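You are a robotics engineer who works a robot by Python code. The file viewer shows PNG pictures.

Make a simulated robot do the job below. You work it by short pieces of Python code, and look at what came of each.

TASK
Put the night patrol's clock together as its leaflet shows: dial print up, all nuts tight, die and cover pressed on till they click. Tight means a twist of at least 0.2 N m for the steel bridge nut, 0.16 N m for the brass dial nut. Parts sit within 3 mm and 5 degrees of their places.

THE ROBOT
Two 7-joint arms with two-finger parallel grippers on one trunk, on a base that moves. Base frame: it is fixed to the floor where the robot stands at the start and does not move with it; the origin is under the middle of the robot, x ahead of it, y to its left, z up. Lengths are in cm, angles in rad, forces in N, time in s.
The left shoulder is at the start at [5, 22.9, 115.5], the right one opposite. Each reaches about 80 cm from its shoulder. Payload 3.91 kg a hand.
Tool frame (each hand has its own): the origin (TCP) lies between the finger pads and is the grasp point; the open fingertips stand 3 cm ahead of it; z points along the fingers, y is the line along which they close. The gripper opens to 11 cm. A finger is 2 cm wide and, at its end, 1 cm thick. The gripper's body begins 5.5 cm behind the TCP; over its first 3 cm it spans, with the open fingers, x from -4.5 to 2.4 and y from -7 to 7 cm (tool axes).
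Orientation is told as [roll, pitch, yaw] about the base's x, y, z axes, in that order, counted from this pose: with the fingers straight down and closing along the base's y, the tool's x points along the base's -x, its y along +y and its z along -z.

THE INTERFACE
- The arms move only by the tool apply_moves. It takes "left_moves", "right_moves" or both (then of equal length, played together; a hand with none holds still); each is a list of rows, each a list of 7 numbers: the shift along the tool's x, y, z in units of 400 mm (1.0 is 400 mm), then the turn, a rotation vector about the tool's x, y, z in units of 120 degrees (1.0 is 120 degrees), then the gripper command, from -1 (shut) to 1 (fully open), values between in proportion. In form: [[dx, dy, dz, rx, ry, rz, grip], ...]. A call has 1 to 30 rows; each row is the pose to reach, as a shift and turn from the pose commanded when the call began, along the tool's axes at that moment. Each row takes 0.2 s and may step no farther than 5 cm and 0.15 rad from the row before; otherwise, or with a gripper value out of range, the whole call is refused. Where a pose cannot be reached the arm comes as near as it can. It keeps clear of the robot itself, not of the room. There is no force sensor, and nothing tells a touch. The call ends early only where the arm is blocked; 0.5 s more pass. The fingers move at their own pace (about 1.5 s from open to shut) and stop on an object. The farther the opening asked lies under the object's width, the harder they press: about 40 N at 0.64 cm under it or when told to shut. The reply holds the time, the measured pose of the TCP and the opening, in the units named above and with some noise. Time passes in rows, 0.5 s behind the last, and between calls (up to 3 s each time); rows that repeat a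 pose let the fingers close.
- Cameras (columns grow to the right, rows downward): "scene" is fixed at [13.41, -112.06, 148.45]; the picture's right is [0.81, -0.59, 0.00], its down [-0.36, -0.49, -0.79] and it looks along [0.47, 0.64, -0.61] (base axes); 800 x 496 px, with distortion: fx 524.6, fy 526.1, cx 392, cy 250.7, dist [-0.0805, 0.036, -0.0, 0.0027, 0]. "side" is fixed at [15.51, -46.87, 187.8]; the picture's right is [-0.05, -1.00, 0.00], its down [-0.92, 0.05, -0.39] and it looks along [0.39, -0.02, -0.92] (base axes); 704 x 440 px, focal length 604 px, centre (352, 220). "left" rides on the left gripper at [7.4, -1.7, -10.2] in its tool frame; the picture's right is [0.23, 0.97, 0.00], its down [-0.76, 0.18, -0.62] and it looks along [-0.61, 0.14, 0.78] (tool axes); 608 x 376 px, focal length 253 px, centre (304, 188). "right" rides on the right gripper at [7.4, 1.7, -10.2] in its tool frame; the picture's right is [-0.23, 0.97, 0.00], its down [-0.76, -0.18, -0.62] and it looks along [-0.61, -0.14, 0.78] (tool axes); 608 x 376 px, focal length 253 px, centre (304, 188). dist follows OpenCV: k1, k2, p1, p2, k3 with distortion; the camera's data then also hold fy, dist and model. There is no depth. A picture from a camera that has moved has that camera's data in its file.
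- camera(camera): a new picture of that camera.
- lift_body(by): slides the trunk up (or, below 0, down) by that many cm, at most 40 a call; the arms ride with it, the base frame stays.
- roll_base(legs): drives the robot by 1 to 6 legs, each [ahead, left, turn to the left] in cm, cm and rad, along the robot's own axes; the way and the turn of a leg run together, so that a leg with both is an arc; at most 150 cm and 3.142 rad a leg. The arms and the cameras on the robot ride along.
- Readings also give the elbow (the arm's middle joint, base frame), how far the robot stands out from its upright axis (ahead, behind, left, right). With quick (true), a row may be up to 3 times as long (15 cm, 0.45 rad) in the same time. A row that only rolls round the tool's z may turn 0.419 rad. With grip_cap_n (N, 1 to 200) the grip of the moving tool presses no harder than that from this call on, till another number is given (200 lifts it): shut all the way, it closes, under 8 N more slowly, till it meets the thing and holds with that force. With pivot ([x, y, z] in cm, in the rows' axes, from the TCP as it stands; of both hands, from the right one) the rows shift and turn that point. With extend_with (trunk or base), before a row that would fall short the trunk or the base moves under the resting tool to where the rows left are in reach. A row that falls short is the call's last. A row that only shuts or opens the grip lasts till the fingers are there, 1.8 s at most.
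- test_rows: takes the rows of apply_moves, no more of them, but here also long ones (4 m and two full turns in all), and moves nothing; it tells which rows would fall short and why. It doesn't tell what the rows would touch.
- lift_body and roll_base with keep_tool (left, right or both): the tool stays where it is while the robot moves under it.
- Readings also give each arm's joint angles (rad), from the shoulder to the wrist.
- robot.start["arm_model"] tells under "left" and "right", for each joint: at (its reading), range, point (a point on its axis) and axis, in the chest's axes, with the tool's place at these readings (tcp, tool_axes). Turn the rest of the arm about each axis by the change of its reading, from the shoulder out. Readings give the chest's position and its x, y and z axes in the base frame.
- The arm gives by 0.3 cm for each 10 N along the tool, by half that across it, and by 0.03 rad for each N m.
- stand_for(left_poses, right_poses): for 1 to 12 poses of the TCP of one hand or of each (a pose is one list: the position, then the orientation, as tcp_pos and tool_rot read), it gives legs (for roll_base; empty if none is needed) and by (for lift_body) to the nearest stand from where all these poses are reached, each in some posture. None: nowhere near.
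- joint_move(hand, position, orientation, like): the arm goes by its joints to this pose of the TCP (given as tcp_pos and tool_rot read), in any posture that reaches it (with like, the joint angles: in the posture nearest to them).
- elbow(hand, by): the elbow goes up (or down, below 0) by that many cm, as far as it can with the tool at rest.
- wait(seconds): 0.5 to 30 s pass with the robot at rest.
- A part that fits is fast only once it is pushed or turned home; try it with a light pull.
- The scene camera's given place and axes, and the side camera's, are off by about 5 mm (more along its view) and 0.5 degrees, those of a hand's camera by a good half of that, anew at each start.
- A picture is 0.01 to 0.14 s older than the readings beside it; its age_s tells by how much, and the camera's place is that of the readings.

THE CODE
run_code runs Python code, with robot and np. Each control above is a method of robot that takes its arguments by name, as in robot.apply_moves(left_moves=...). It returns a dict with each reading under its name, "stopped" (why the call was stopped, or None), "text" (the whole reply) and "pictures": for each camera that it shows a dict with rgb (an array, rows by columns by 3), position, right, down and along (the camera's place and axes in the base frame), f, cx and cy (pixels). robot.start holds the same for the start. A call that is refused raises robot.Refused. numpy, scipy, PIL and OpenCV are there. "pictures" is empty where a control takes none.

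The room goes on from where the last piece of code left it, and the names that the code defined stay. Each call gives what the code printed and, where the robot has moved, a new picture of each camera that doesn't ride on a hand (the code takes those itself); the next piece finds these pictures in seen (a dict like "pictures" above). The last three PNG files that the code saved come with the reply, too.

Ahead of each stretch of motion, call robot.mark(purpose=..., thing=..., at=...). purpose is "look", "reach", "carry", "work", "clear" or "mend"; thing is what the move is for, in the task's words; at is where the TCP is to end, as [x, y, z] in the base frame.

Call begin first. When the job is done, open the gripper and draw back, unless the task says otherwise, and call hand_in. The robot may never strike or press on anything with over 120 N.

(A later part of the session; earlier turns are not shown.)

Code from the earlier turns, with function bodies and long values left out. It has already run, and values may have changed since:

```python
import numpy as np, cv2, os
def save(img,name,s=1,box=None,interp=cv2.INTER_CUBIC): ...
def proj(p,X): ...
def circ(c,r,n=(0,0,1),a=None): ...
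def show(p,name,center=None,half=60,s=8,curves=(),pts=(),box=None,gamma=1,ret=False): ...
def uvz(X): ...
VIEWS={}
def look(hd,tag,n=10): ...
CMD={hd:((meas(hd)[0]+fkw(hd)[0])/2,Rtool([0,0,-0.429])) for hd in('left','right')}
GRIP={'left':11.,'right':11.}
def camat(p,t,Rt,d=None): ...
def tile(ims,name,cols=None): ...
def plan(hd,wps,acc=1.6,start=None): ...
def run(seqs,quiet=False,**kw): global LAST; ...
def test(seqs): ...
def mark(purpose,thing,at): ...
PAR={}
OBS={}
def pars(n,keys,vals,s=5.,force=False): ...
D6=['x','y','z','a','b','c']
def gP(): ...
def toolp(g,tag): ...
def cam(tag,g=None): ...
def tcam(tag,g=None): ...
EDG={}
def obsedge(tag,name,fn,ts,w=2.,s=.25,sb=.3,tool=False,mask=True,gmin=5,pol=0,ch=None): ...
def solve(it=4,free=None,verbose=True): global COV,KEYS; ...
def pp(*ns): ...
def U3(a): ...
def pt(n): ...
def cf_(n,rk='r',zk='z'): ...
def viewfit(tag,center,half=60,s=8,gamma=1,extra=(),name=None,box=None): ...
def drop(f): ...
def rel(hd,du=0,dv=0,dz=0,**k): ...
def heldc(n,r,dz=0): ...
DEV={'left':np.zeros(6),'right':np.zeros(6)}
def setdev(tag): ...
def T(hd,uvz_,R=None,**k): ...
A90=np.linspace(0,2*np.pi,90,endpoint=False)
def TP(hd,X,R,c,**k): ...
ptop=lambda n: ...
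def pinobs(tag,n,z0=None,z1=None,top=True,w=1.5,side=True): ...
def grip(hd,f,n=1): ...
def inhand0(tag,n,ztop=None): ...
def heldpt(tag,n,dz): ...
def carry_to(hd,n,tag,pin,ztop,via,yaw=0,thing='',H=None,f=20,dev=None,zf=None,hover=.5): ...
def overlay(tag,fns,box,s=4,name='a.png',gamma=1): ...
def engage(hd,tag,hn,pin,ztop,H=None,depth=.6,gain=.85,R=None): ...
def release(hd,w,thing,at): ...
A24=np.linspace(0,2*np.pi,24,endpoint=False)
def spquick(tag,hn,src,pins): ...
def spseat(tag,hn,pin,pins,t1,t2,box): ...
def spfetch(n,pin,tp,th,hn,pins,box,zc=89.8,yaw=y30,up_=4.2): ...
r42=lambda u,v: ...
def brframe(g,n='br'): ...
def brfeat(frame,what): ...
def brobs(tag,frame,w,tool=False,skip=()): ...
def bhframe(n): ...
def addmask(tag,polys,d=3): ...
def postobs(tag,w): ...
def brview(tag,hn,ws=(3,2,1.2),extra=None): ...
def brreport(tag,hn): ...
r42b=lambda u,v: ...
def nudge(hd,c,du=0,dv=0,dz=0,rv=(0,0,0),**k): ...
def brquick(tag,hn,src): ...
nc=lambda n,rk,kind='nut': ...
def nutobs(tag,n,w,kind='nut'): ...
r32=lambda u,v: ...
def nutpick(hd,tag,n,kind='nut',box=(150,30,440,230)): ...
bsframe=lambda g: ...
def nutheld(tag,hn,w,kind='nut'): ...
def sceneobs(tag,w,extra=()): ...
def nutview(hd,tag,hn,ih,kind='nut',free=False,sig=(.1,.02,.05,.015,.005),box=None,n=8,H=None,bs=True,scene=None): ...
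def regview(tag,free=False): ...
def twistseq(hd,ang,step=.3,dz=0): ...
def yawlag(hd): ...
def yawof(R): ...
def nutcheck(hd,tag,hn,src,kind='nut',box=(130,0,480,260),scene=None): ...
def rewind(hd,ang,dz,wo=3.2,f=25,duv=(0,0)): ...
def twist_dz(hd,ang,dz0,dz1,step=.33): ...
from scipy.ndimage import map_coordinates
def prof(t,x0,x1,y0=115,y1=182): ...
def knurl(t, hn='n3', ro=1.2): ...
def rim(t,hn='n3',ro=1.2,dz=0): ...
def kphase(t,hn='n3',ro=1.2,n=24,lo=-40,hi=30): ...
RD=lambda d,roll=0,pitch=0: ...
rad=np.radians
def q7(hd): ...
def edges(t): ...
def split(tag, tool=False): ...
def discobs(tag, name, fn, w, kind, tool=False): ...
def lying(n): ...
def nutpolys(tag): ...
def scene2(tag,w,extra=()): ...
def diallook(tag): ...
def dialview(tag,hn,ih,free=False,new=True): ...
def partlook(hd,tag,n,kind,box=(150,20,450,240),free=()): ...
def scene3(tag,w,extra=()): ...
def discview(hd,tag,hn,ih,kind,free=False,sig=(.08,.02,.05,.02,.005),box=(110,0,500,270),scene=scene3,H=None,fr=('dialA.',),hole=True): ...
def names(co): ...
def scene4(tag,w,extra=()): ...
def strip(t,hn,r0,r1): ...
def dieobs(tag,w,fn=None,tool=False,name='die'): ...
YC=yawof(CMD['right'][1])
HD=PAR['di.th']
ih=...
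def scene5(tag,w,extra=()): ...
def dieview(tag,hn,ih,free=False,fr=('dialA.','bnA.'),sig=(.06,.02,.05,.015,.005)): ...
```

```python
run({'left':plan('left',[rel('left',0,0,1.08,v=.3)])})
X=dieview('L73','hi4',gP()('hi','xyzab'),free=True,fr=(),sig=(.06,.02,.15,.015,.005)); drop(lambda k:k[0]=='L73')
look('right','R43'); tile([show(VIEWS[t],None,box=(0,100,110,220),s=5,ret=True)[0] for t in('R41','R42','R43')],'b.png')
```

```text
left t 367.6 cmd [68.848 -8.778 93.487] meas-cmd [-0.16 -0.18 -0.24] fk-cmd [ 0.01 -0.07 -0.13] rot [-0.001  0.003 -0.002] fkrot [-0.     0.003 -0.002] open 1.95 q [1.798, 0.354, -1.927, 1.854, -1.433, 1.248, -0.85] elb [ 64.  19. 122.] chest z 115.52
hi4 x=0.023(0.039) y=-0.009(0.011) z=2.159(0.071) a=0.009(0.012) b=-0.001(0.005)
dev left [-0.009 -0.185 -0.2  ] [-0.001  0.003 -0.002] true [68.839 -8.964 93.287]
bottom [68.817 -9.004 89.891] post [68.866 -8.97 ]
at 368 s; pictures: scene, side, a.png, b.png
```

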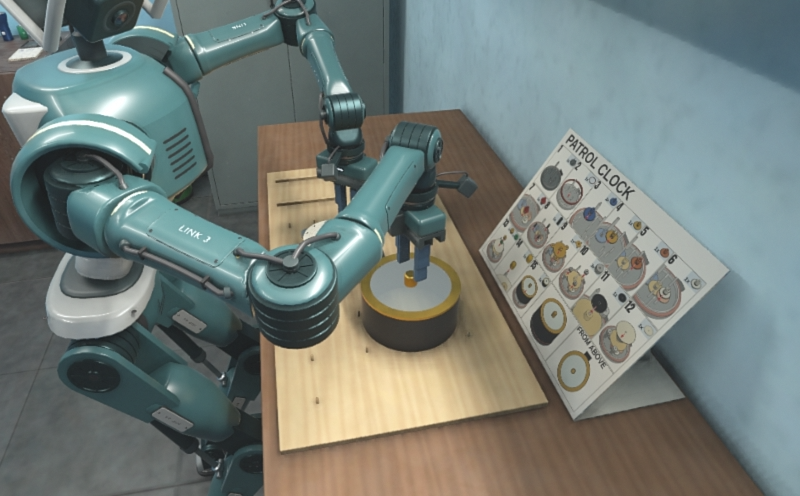

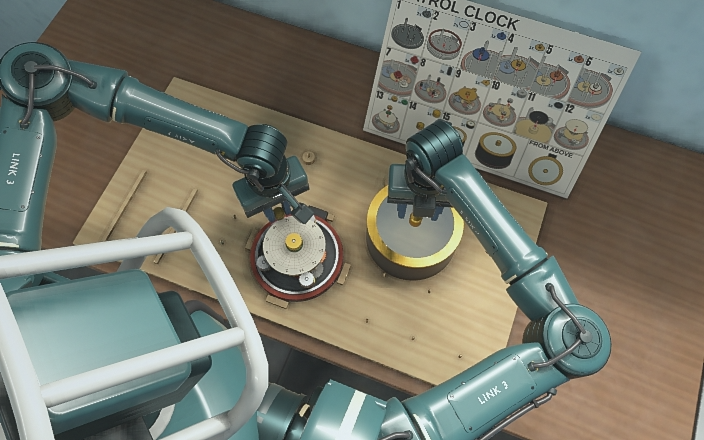

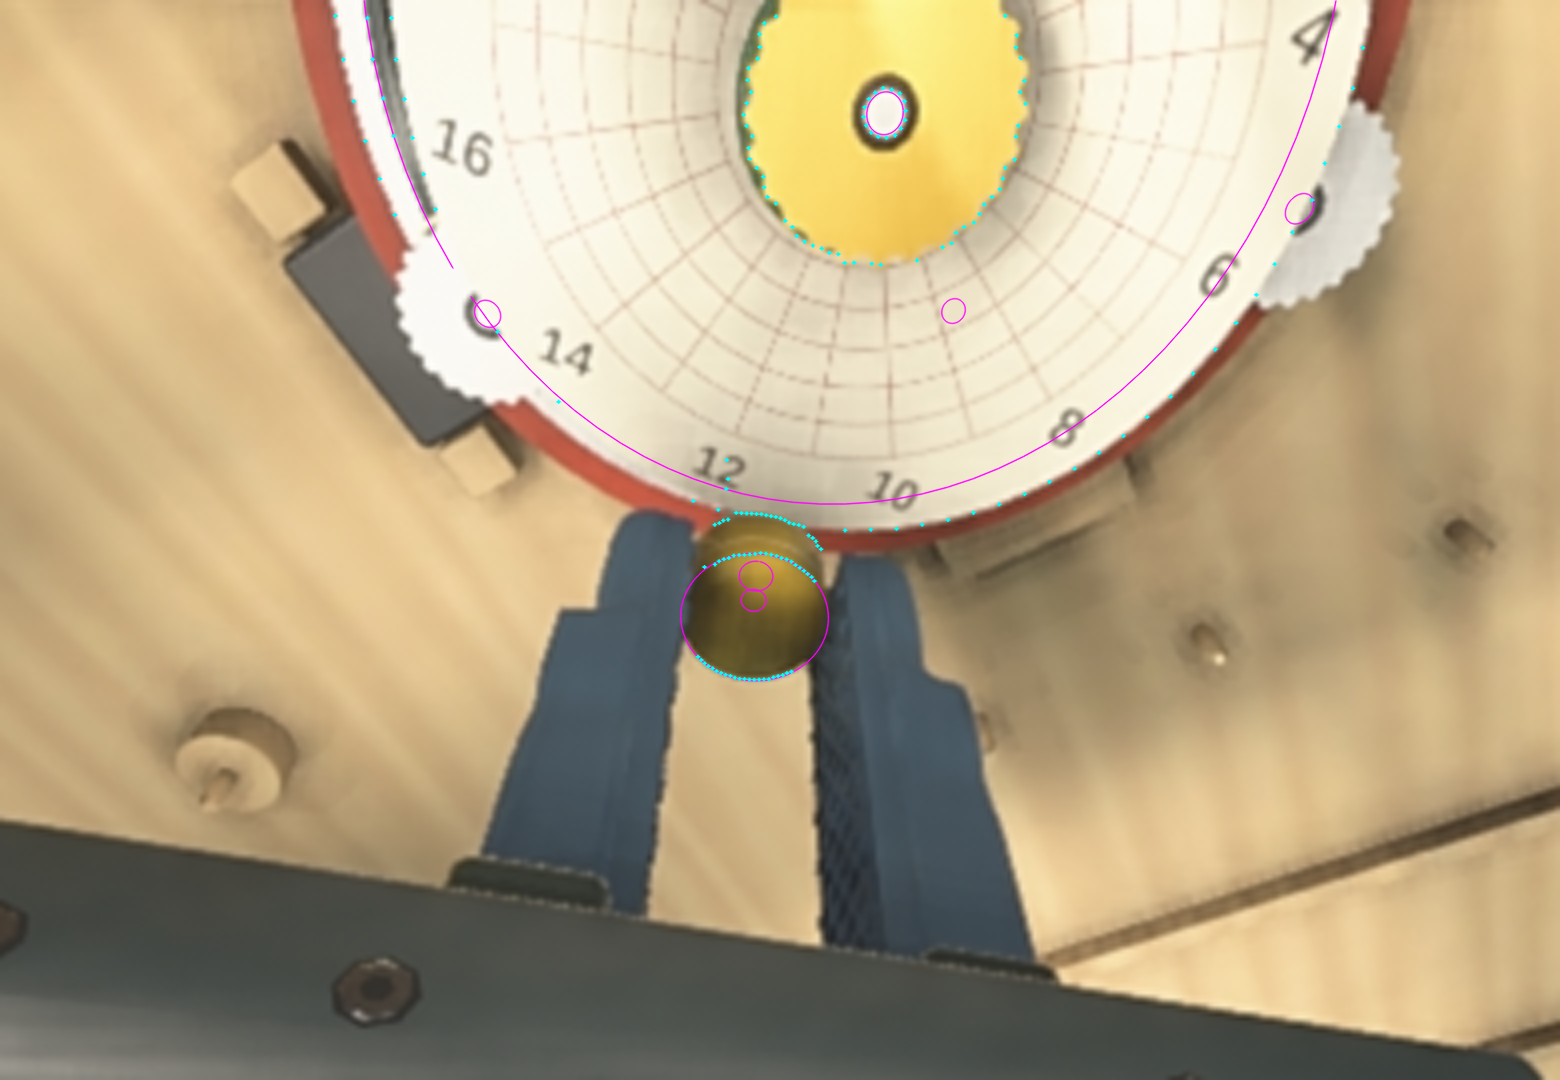

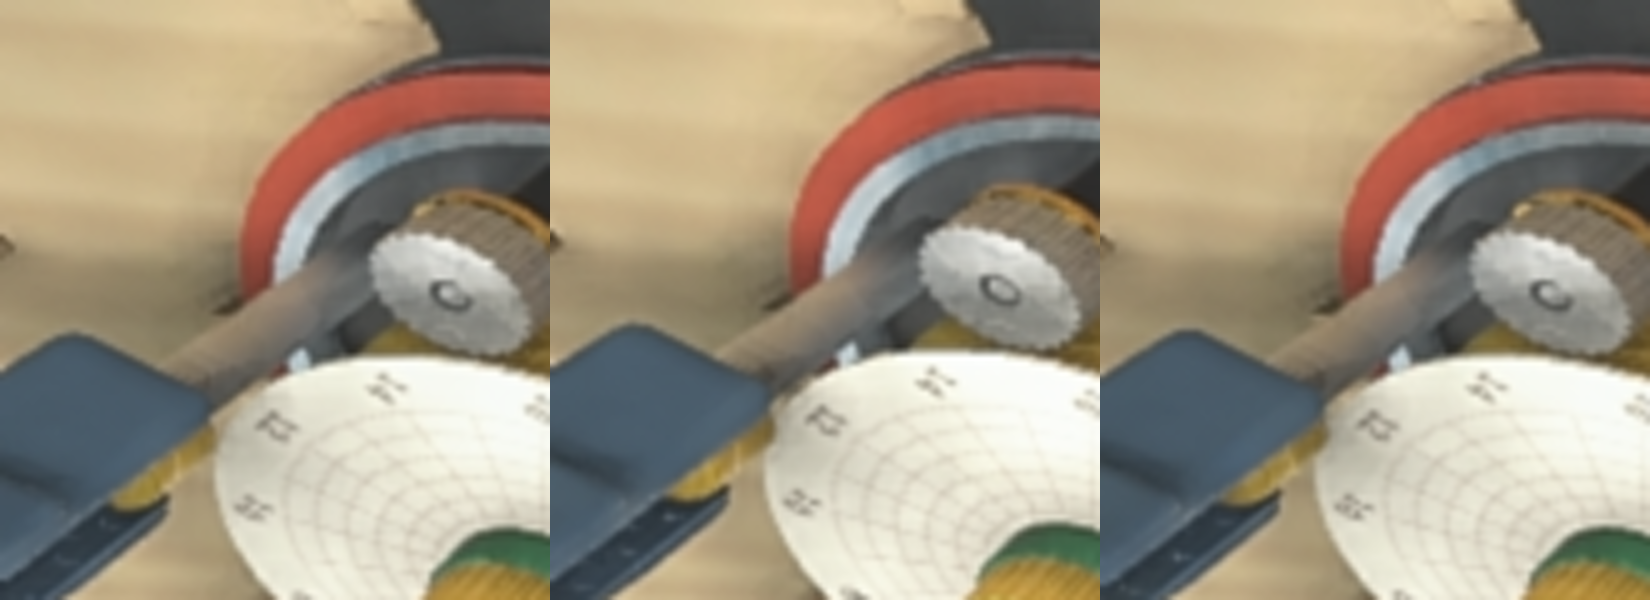

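```python
regview('R43')
pars('cv',['u','v','z','ro','ri','kr','kz','gz'],[76.05,-31.74,91.02,8.4,6.75,1.1,92.8,90.9],[.1,.1,.1,.08,.08,.1,.2,.3],True)
def cvc(r,z): return lambda g,a:circ(U3([*g('cv','uv'),z(g)]),r(g),(0,0,1),a)
def covobs(tag,w):
    g=gP(); cp=cam(tag)['position']
    obsedge(tag,'cvo',cvc(lambda g:g('cv.ro'),lambda g:g('cv.z')),A90,w); obsedge(tag,'cvi',cvc(lambda g:g('cv.ri'),lambda g:g('cv.z')),A90,w)
    X=cvc(lambda g:g('cv.kr'),lambda g:g('cv.kz'))(g,A90); near=((X-X.mean(0))[:,:2]*(cp-X)[:,:2]).sum(1)>0
    obsedge(tag,'cvk',cvc(lambda g:g('cv.kr'),lambda g:g('cv.kz')),A90[~near],w); obsedge(tag,'cvb',cvc(lambda g:g('cv.kr'),lambda g:g('cv.gz')),A90[near],w)
for w in(4,2.5,1.2):
    for t in('R39',):
        covobs(t,w); scene5(t,min(w,2.5),[proj(cam(t),circ(U3(gP()('cv','uvz')),8.5))])
    solve(2,free=['vR39.','cv.'],verbose=False)
pp('cv'); setdev('R39'); t_,Rt=toolp(gP(),'R39'); print(Rt.T@(U3([*gP()('cv','uv'),PAR['cv.kz']])-t_))
viewfit('R39',None,s=4,box=(0,0,450,270),name='a.png')
ims=[]
for (u_,v_,z_,yw) in((65,7,95,0),(67,5,97,20),(69,6,93,-10),(63,6,94,10)):
    c=camat(VIEWS['L73'],U3([u_,v_,z_]),RD(yw),gP()('mleft',D6)); c=dict(c); c['rgb']=VIEWS['L63']['rgb']
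    cu=[circ(U3([64.78,-13.7,z]),r) for z,r in((84.58,8.4),(85.05,7.5),(92,8.4))]
    ims.append(show(c,None,box=(0,0,608,376),s=1,curves=cu,ret=True)[0])
tile(ims,'b.png',2)
```

```text
cv u=75.941(0.035) v=-31.758(0.019) z=91.073(0.069) ro=8.356(0.037) ri=6.792(0.032) kr=1.088(0.016) kz=92.684(0.066) gz=91.059(0.078)
dev right [-0.041 -0.152  0.036] [-0.001  0.001  0.003] true [ 76.044 -31.873  97.046]
[-0.059 -0.145  4.361]
at 368 s; pictures: a.png, b.png
```

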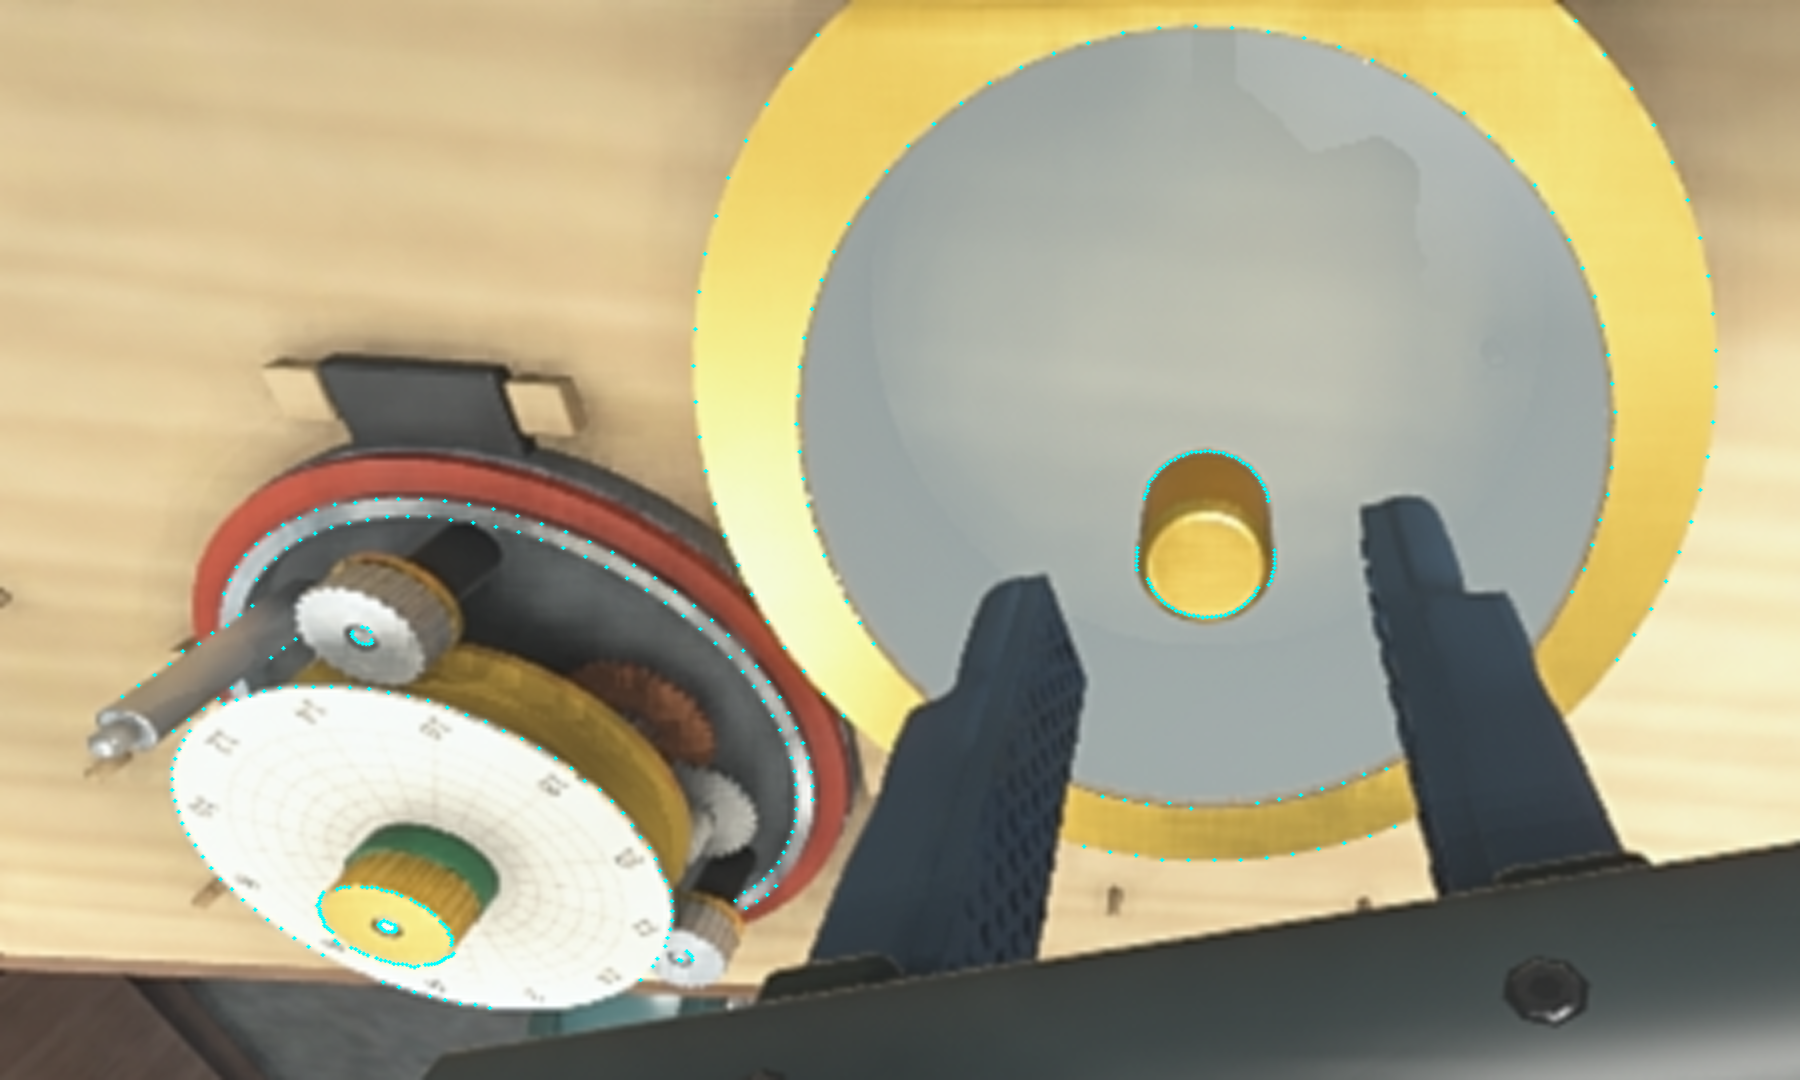

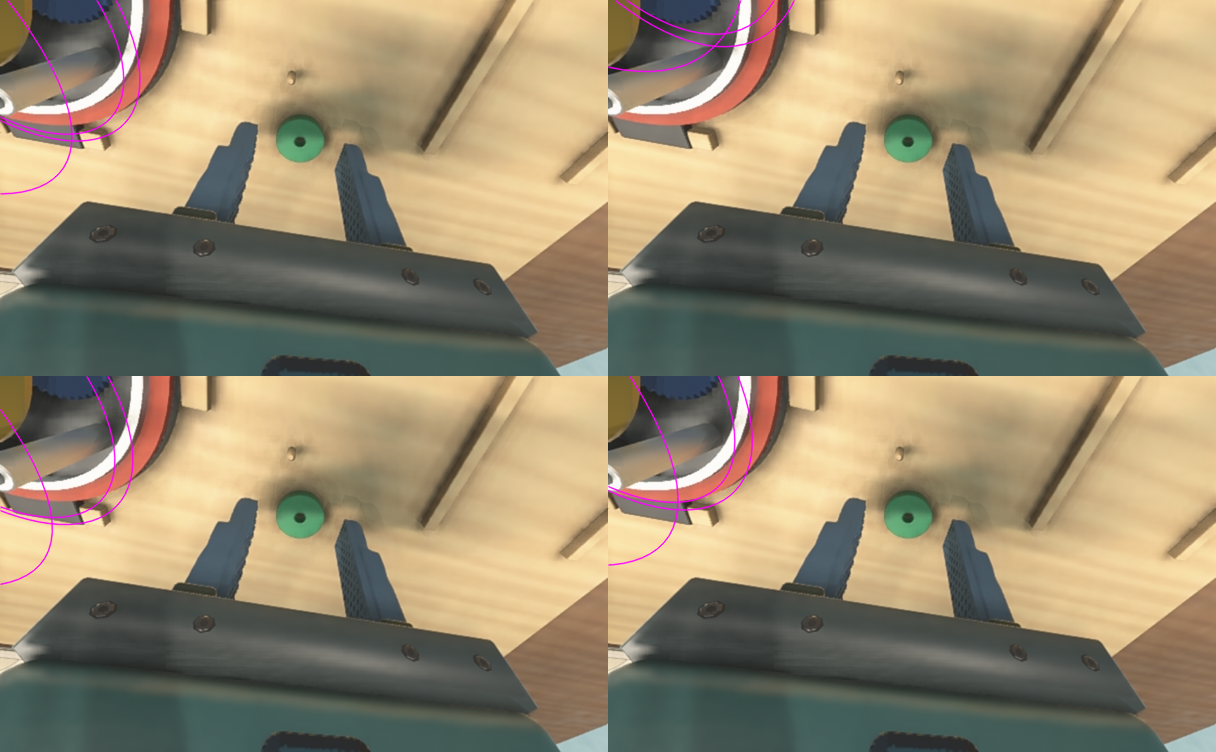

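```python
msk=VIEWS['L63']['mask']; best=[]
C_=[circ(U3([64.78,-13.7,z]),r,a=A24) for z,r in((84.58,8.4),(88,8.4),(92.3,8.4))]
for u_ in range(52,72,2):
  for v_ in range(0,12,2):
    for z_ in(94,97,100):
      for yw in(-20,-10,0,10,20,30):
        if np.hypot(u_-64.78,v_+13.7)<19.5: continue
        c=camat(VIEWS['L73'],U3([u_,v_,z_]),RD(yw),gP()('mleft',D6)); uv=proj(c,np.vstack(C_)); ok=(uv[:,0]>4)&(uv[:,0]<603)&(uv[:,1]>4)&(uv[:,1]<370)
        ii=np.clip(uv,0,[607,375]).astype(int); ok&=msk[ii[:,1],ii[:,0]]==0
        best.append((round(ok.mean(),2),u_,v_,z_,yw))
best.sort(key=lambda x:-(x[0]+x[4]*.002-np.hypot(x[1]-68.9,x[2]+9)*.004-x[3]*.004)); print(best[:12])
ims=[]
for b in best[:4]:
    c=dict(camat(VIEWS['L73'],U3(b[1:4]),RD(b[4]),gP()('mleft',D6))); c['rgb']=VIEWS['L63']['rgb']
    ims.append(show(c,None,box=(0,0,608,376),s=1,curves=[circ(U3([64.78,-13.7,z]),r) for z,r in((84.58,8.4),(85.05,7.5),(92.3,8.4))],ret=True)[0])
tile(ims,'b.png',2)
```

```text
[(np.float64(0.64), 52, 2, 100, 20), (np.float64(0.67), 64, 6, 100, -20), (np.float64(0.61), 54, 4, 100, 10), (np.float64(0.64), 60, 6, 100, -10), (np.float64(0.61), 58, 6, 100, 0), (np.float64(0.6), 52, 4, 100, 10), (np.float64(0.61), 56, 6, 100, 0), (np.float64(0.58), 56, 4, 100, 10), (np.float64(0.61), 62, 6, 100, -10), (np.float64(0.6), 64, 8, 100, -20), (np.float64(0.56), 56, 4, 100, 0), (np.float64(0.58), 66, 6, 100, -20)]
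at 368 s; pictures: b.png
```

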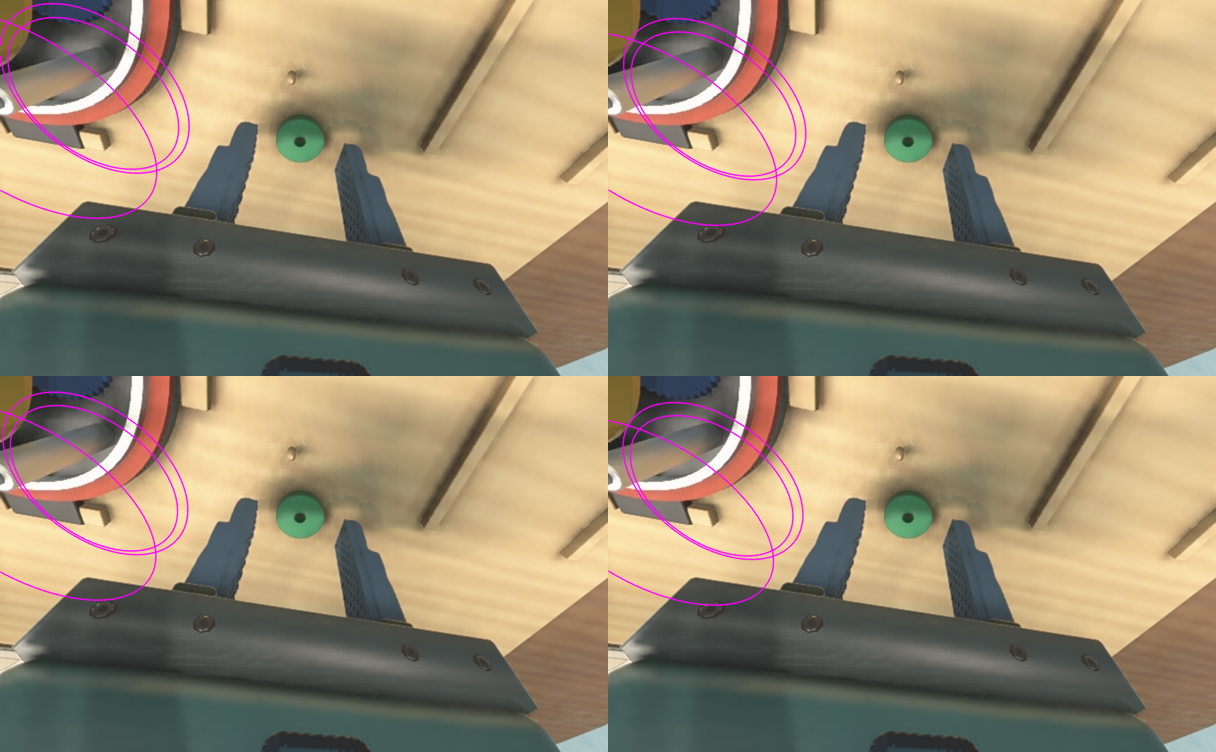

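```python
kU,kV=gP()('cv','uv'); DEV['left']=gP()('oleft',D6)
sl=plan('left',[rel('left',0,0,4,r=2.2,w=3.6),T('left',(58,6,100),RD(0))],start=(CMD['left'][0],CMD['left'][1],3.6))
sr=plan('right',[T('right',(kU,kV,94.3),RD(YC),v=.8)]); sr=[(CMD['right'][0],CMD['right'][1],GRIP['right'])]*max(0,len(sl)-len(sr))+sr
t=test({'left':sl,'right':sr})
if 'fall short' not in t:
    release('left',3.6,'die',U3([58,6,100]))
    mark('reach','cover',U3([kU,kV,94.3]))
    run({'left':sl,'right':sr})
    look('right','R44'); regview('R44'); look('left','L74'); regview('L74')
    pars('dieA','uvz',[*gP()('post','uv'),91.15],[.05,.05,.15],True)
    def diepoly(t): return proj(cam(t),np.r_[circ(U3([*gP()('post','uv'),89.9]),1.05),circ(U3([*gP()('post','uv'),91.2]),1.05)])
    for w in(3,2,1.2):
        covobs('R44',w); scene5('R44',w,[proj(cam('R44'),circ(U3(gP()('cv','uvz')),8.5)),diepoly('R44')]); scene5('L74',w,[diepoly('L74')])
        for t in('R44','L74'): dieobs(t,w,lying('dieA'),name='dieA')
        solve(2,free=['vR39.','vR44.','vL74.','cv.','dieA.'],verbose=False)
    pp('cv');pp('dieA'); setdev('R44'); setdev('L74'); t_,Rt=toolp(gP(),'R44'); print(Rt.T@(U3(gP()('cv','uvz'))-t_))
    viewfit('R44',None,s=4,box=(0,0,450,270),name='a.png'); viewfit('L74',None,s=6,box=(0,0,260,220),name='b.png')
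```

```text
10 rows: every row is in reach
left t 371.1 cmd [57.949  5.989 99.985] meas-cmd [ 0.13  0.1  -0.04] fk-cmd [ 0.05  0.15 -0.02] rot [-0.002  0.002 -0.004] fkrot [-0.002  0.004 -0.003] open 3.56 q [1.972, 0.997, -1.852, 2.447, -1.384, 1.442, -1.738] elb [ 51.  35. 122.] chest z 115.64
right t 371.1 cmd [ 75.982 -31.606  94.264] meas-cmd [ 0.   -0.07  0.27] fk-cmd [-0.03  0.06  0.21] rot [-0.004  0.002  0.006] fkrot [-0.003 -0.     0.007] open 4.4 q [1.384, 0.757, -1.393, 1.756, -1.698, 1.644, 0.684] elb [ 58. -55. 111.] chest z 115.64
cv u=75.949(0.033) v=-31.749(0.014) z=91.088(0.062) ro=8.353(0.036) ri=6.786(0.030) kr=1.091(0.011) kz=92.701(0.057) gz=91.058(0.066)
dieA u=68.845(0.019) v=-8.982(0.015) z=91.127(0.015)
dev right [-0.043 -0.106  0.154] [-0.003  0.001  0.005] true [ 75.938 -31.712  94.418]
dev left [0.02  0.039 0.055] [-0.002  0.003 -0.003] true [ 57.97    6.029 100.04 ]
[-0.002  0.03   3.33 ]
at 371 s; pictures: scene, side, a.png, b.png
```

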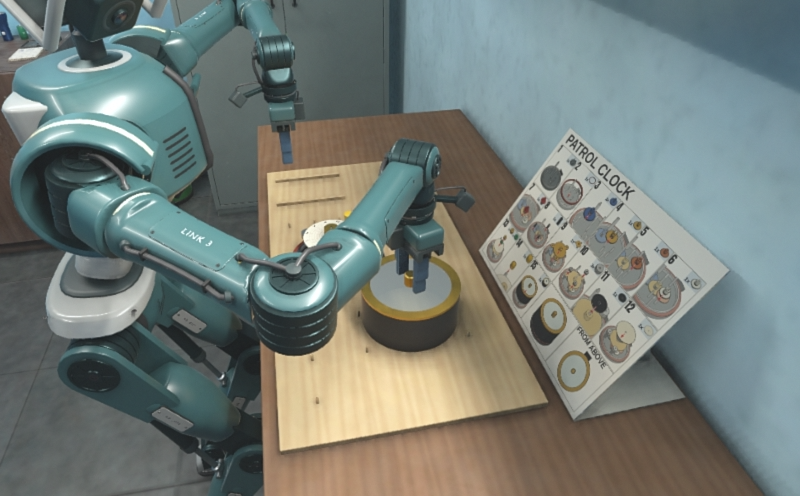

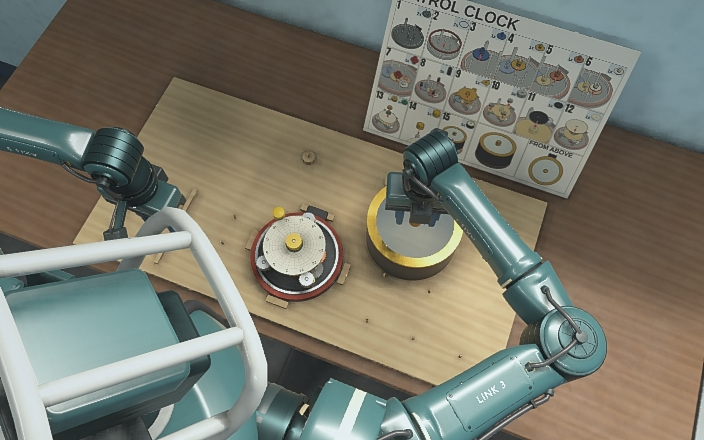

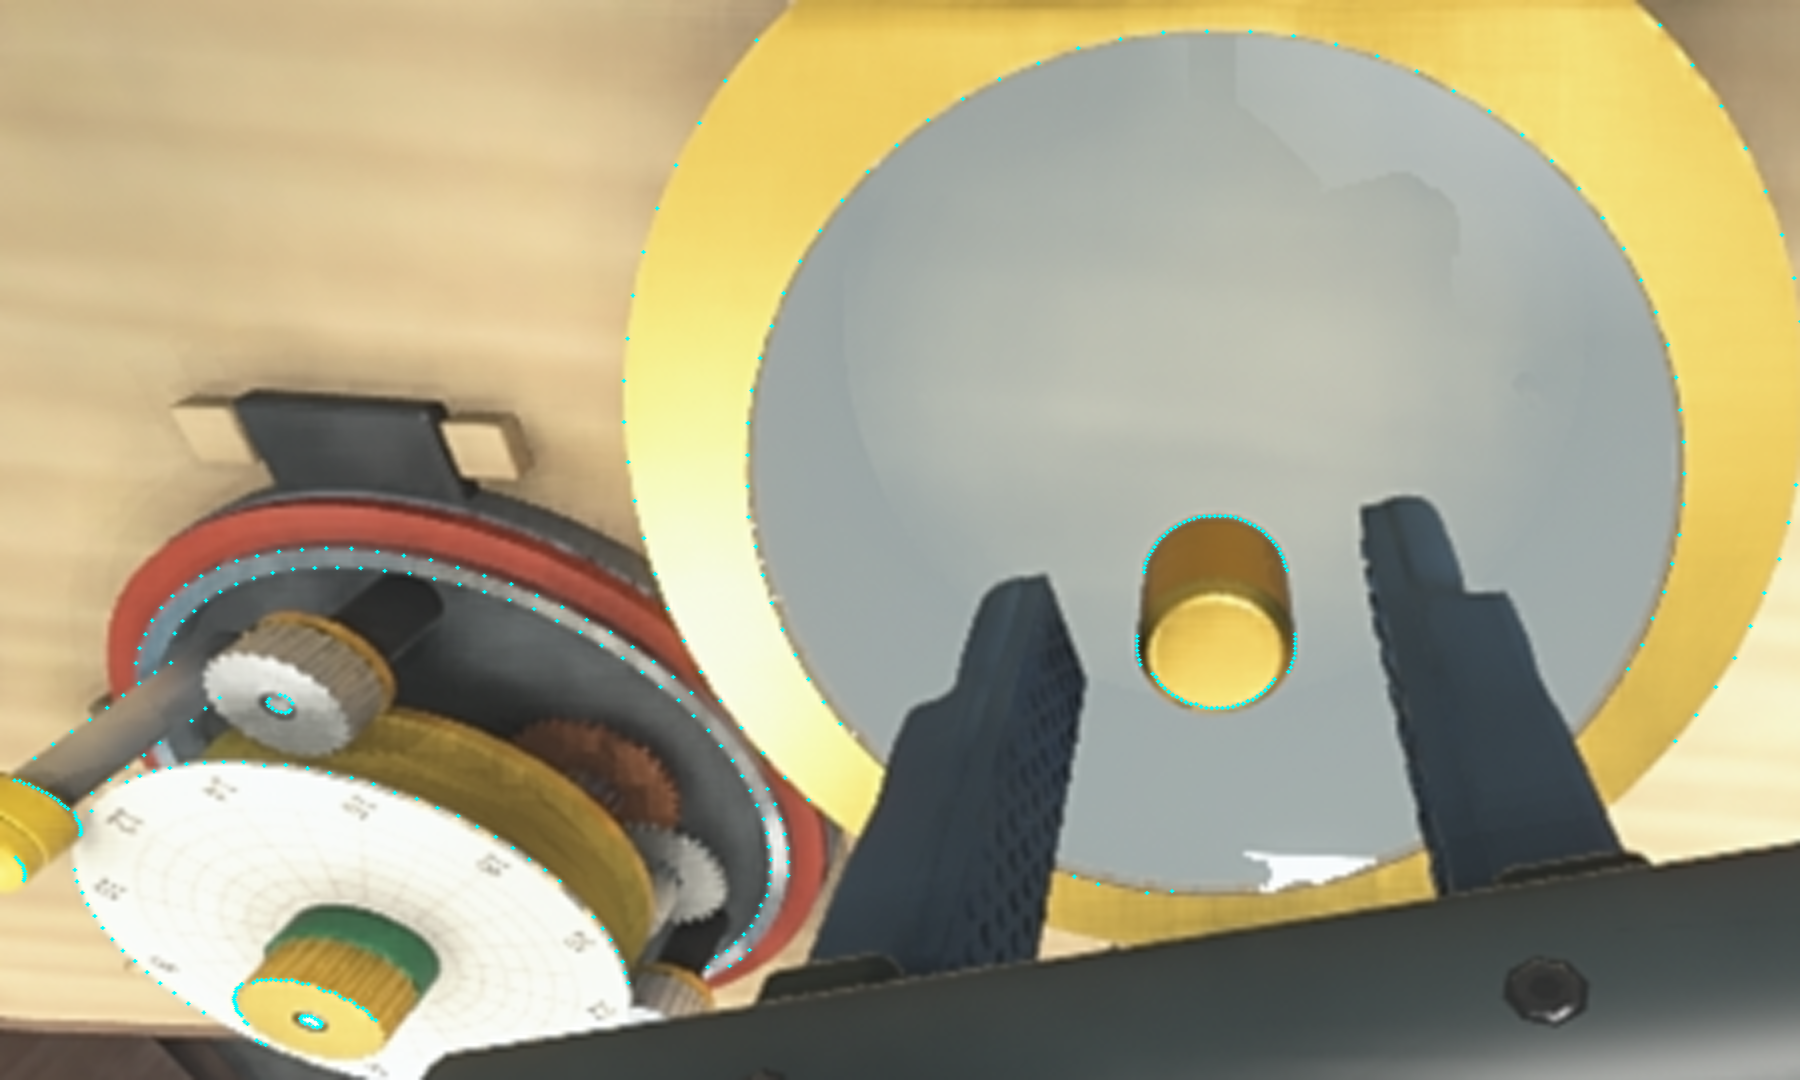

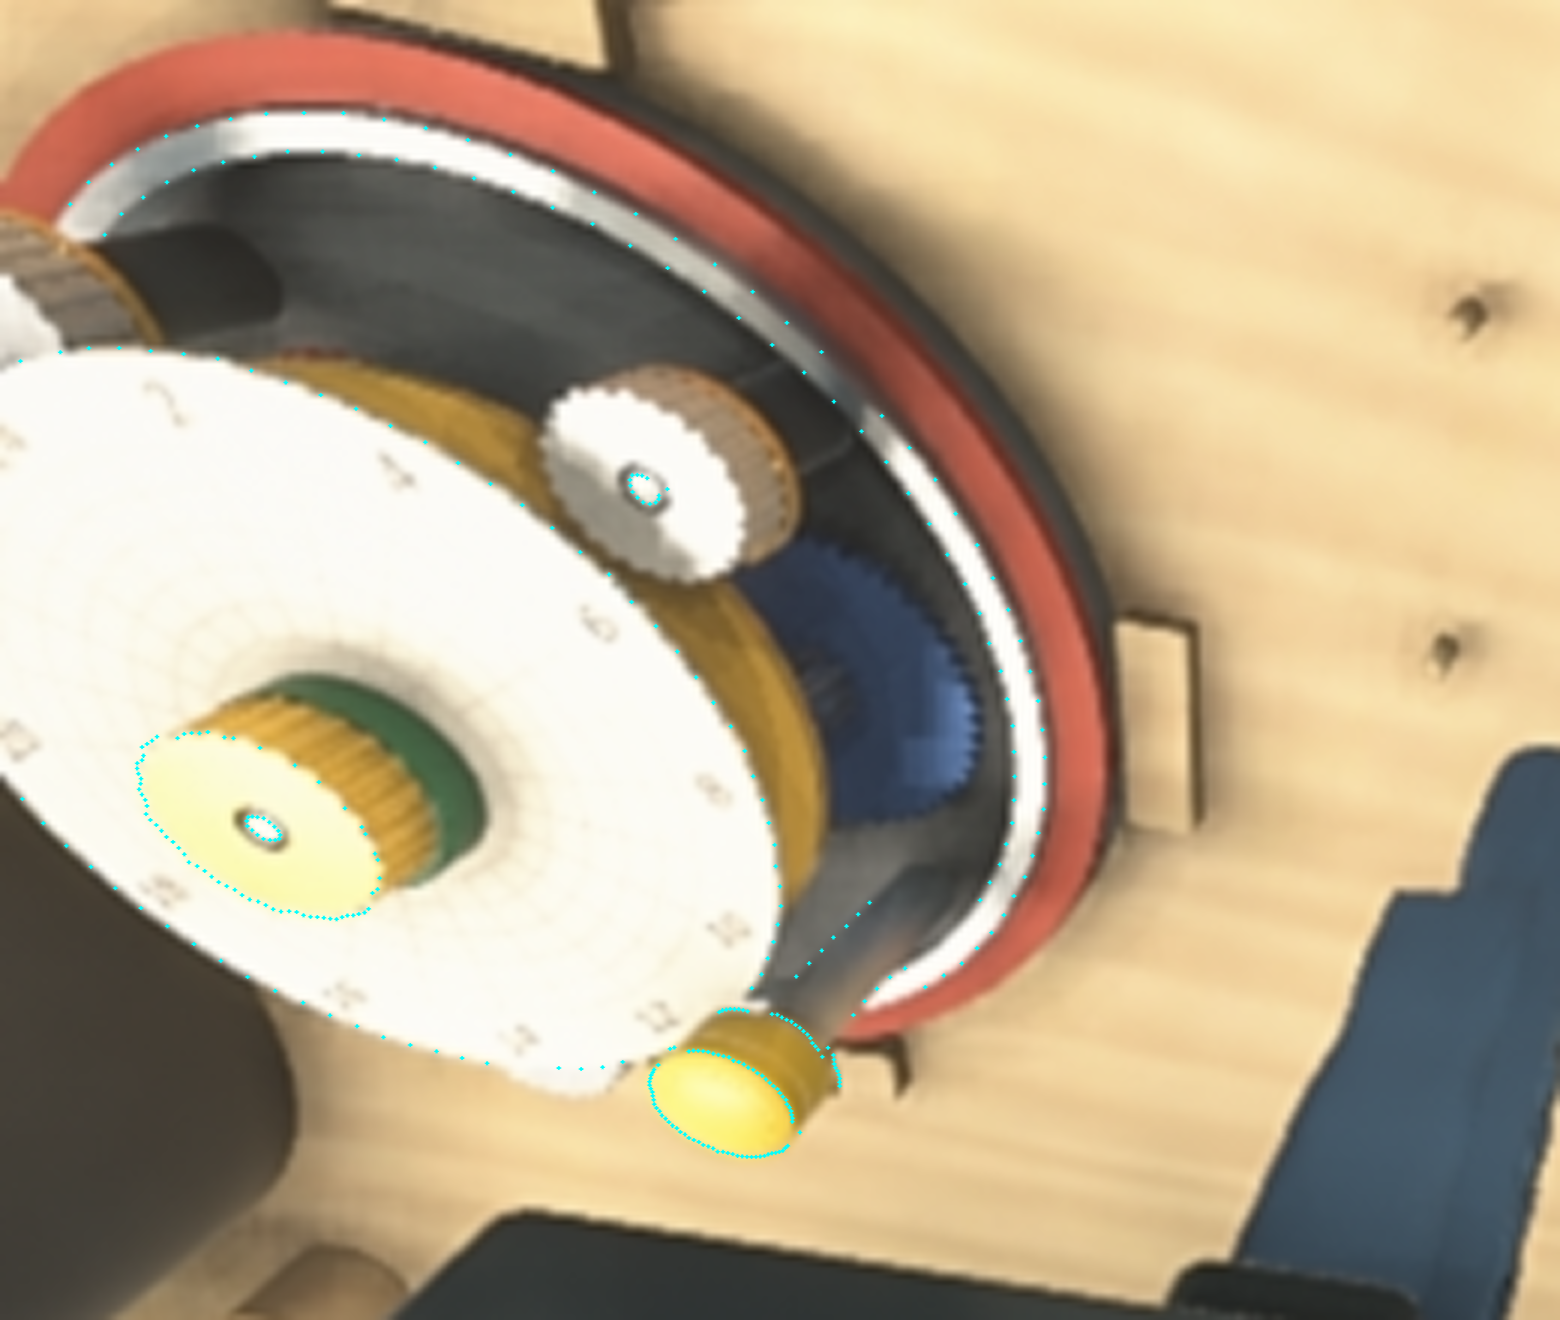

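```python
ims=[]
for t in('R39','R44'):
    p=dict(cam(t)); f=VIEWS[t]['f32'].mean(2); hp=f-cv2.GaussianBlur(f,(0,0),3); p['rgb']=np.clip(128+hp*40,0,255).astype(np.uint8)[:,:,None].repeat(3,2)
    ims.append(show(p,None,box=(180,0,430,230),s=3,curves=[circ(U3([*gP()('cv','uv'),83.2]),r,a=np.linspace(a0,a0+.25,8)) for r in(7.5,8.0) for a0 in np.arange(0,6.28,.6)],ret=True)[0])
    cp=cam(t); out=[]
    for r in np.arange(7.3,8.3,.05):
        a=np.linspace(0,2*np.pi,360,endpoint=False); X0=circ(U3([*gP()('cv','uv'),83.2]),r-.05,a=a);X1=circ(U3([*gP()('cv','uv'),83.2]),r+.05,a=a); u0,u1=proj(cp,X0),proj(cp,X1)
        d=map_coordinates(f,[u1[:,1],u1[:,0]],order=3)-map_coordinates(f,[u0[:,1],u0[:,0]],order=3); m=(u0[:,0]<250)&(u0[:,1]<135)&(u0[:,1]>50); out.append(f'{r:.2f}:{np.median(d[m]):.1f}')
    print(t,*out)
tile(ims,'a.png'); pp('clk')
```

```text
R39 7.30:-0.8 7.35:-0.7 7.40:-0.5 7.45:-0.2 7.50:-0.0 7.55:-0.3 7.60:-1.5 7.65:-2.9 7.70:-2.4 7.75:-1.3 7.80:-0.0 7.85:0.4 7.90:0.4 7.95:0.3 8.00:0.1 8.05:0.1 8.10:0.1 8.15:0.2 8.20:0.2 8.25:0.2 8.30:0.0
R44 7.30:-0.8 7.35:-0.6 7.40:-0.4 7.45:-0.2 7.50:0.1 7.55:-0.1 7.60:-1.3 7.65:-3.2 7.70:-2.9 7.75:-0.9 7.80:0.2 7.85:0.5 7.90:0.3 7.95:0.2 8.00:0.1 8.05:0.2 8.10:0.3 8.15:0.3 8.20:0.1 8.25:0.1 8.30:0.0
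clk u=64.761(-1.000) v=-13.685(-1.000) zw=85.115(-1.000) ro=7.500(-1.000) ri=7.071(-1.000) zf=84.228(-1.000) rf=8.300(-1.000)
at 371 s; pictures: a.png
```

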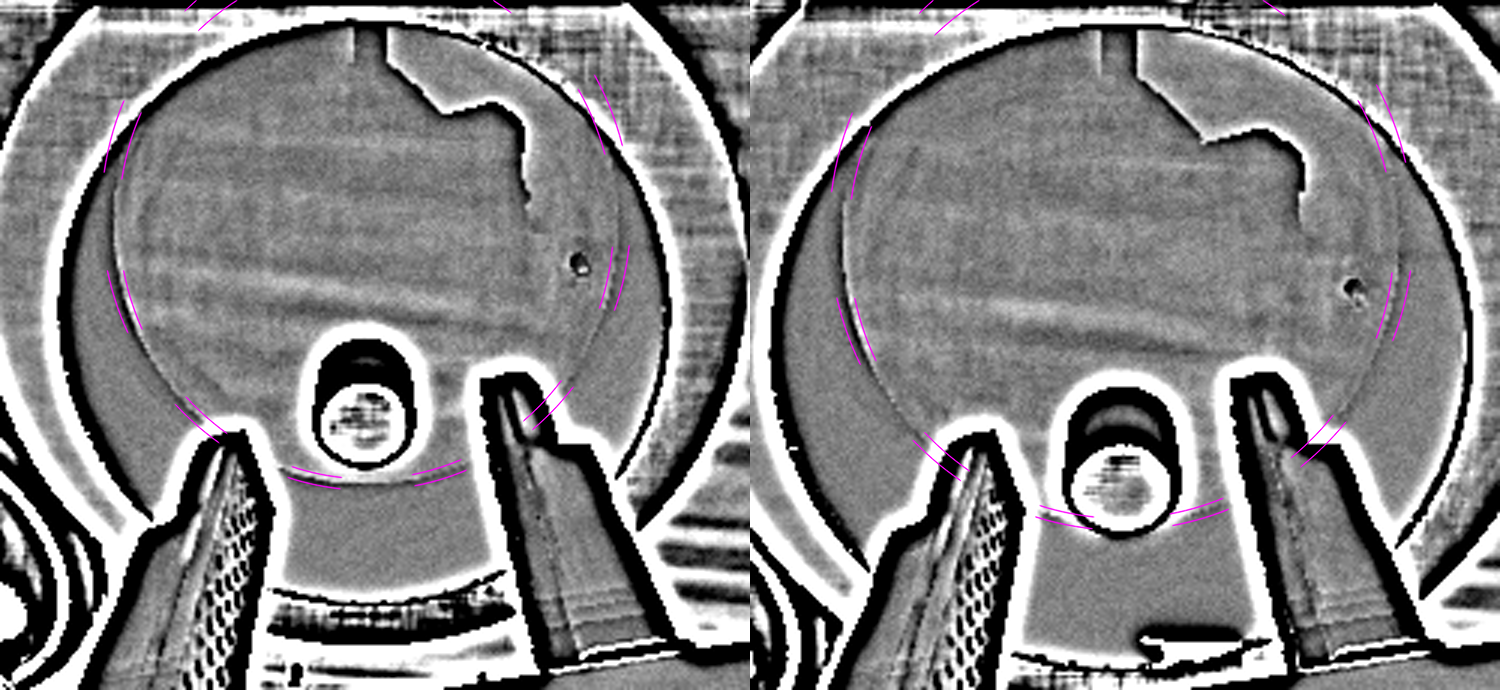

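```python
HC=PAR['cv.z']-PAR['bz']; ihc=inhand0('R44','cv'); t_,Rt=toolp(gP(),'R44'); nn=Rt.T@np.array([0,0,-1.]); print(ihc,nn,HC)
cC=np.array([ihc[0],0,ihc[2]])+HC*np.array([ihc[3],0,1]); cu,cv_=gP()('clk','uv')
grip('right',40)
mark('carry','cover',U3([cu,cv_,84.58+cC[2]]))
up_=rel('right',0,0,10.3,r=4,v=3)
DEV['right']=gP()('oright',D6)+np.r_[U3([-.02,-.05,0]),0,0,0]
run({'right':plan('right',[up_,TP('right',(cu+.8,cv_-1.3,93.5),RD(YC),cC,r=1.2,v=3),TP('right',(cu,cv_,92.3),RD(YC),cC,v=1.2)],acc=1.)})
look('right','R45'); look('left','L75'); save(VIEWS['R45'],'a.png',3); save(VIEWS['L75'],'b.png',5,(0,0,300,280))
```

```text
[-0.002  0.     3.33  -0.     0.   ] [-0.    -0.002  1.   ] 7.89020533351318
right t 371.8 cmd [ 75.982 -31.606  94.264] meas-cmd [ 0.01 -0.08  0.27] fk-cmd [-0.07  0.05  0.12] rot [-0.004  0.002  0.   ] fkrot [-0.003  0.002  0.002] open 2.14 q [1.382, 0.757, -1.393, 1.756, -1.698, 1.644, 0.689] elb [ 58. -55. 111.] chest z 115.64
right t 375.1 cmd [ 64.835 -13.622 103.53 ] meas-cmd [-0.08  0.05 -0.02] fk-cmd [-0.08  0.08 -0.02] rot [-0.003  0.002 -0.002] fkrot [-0.001  0.001 -0.001] open 2.13 q [1.627, 0.312, -1.398, 1.916, -1.454, 1.733, 1.326] elb [ 64. -43. 117.] chest z 115.47
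at 375 s; pictures: scene, side, a.png, b.png
```

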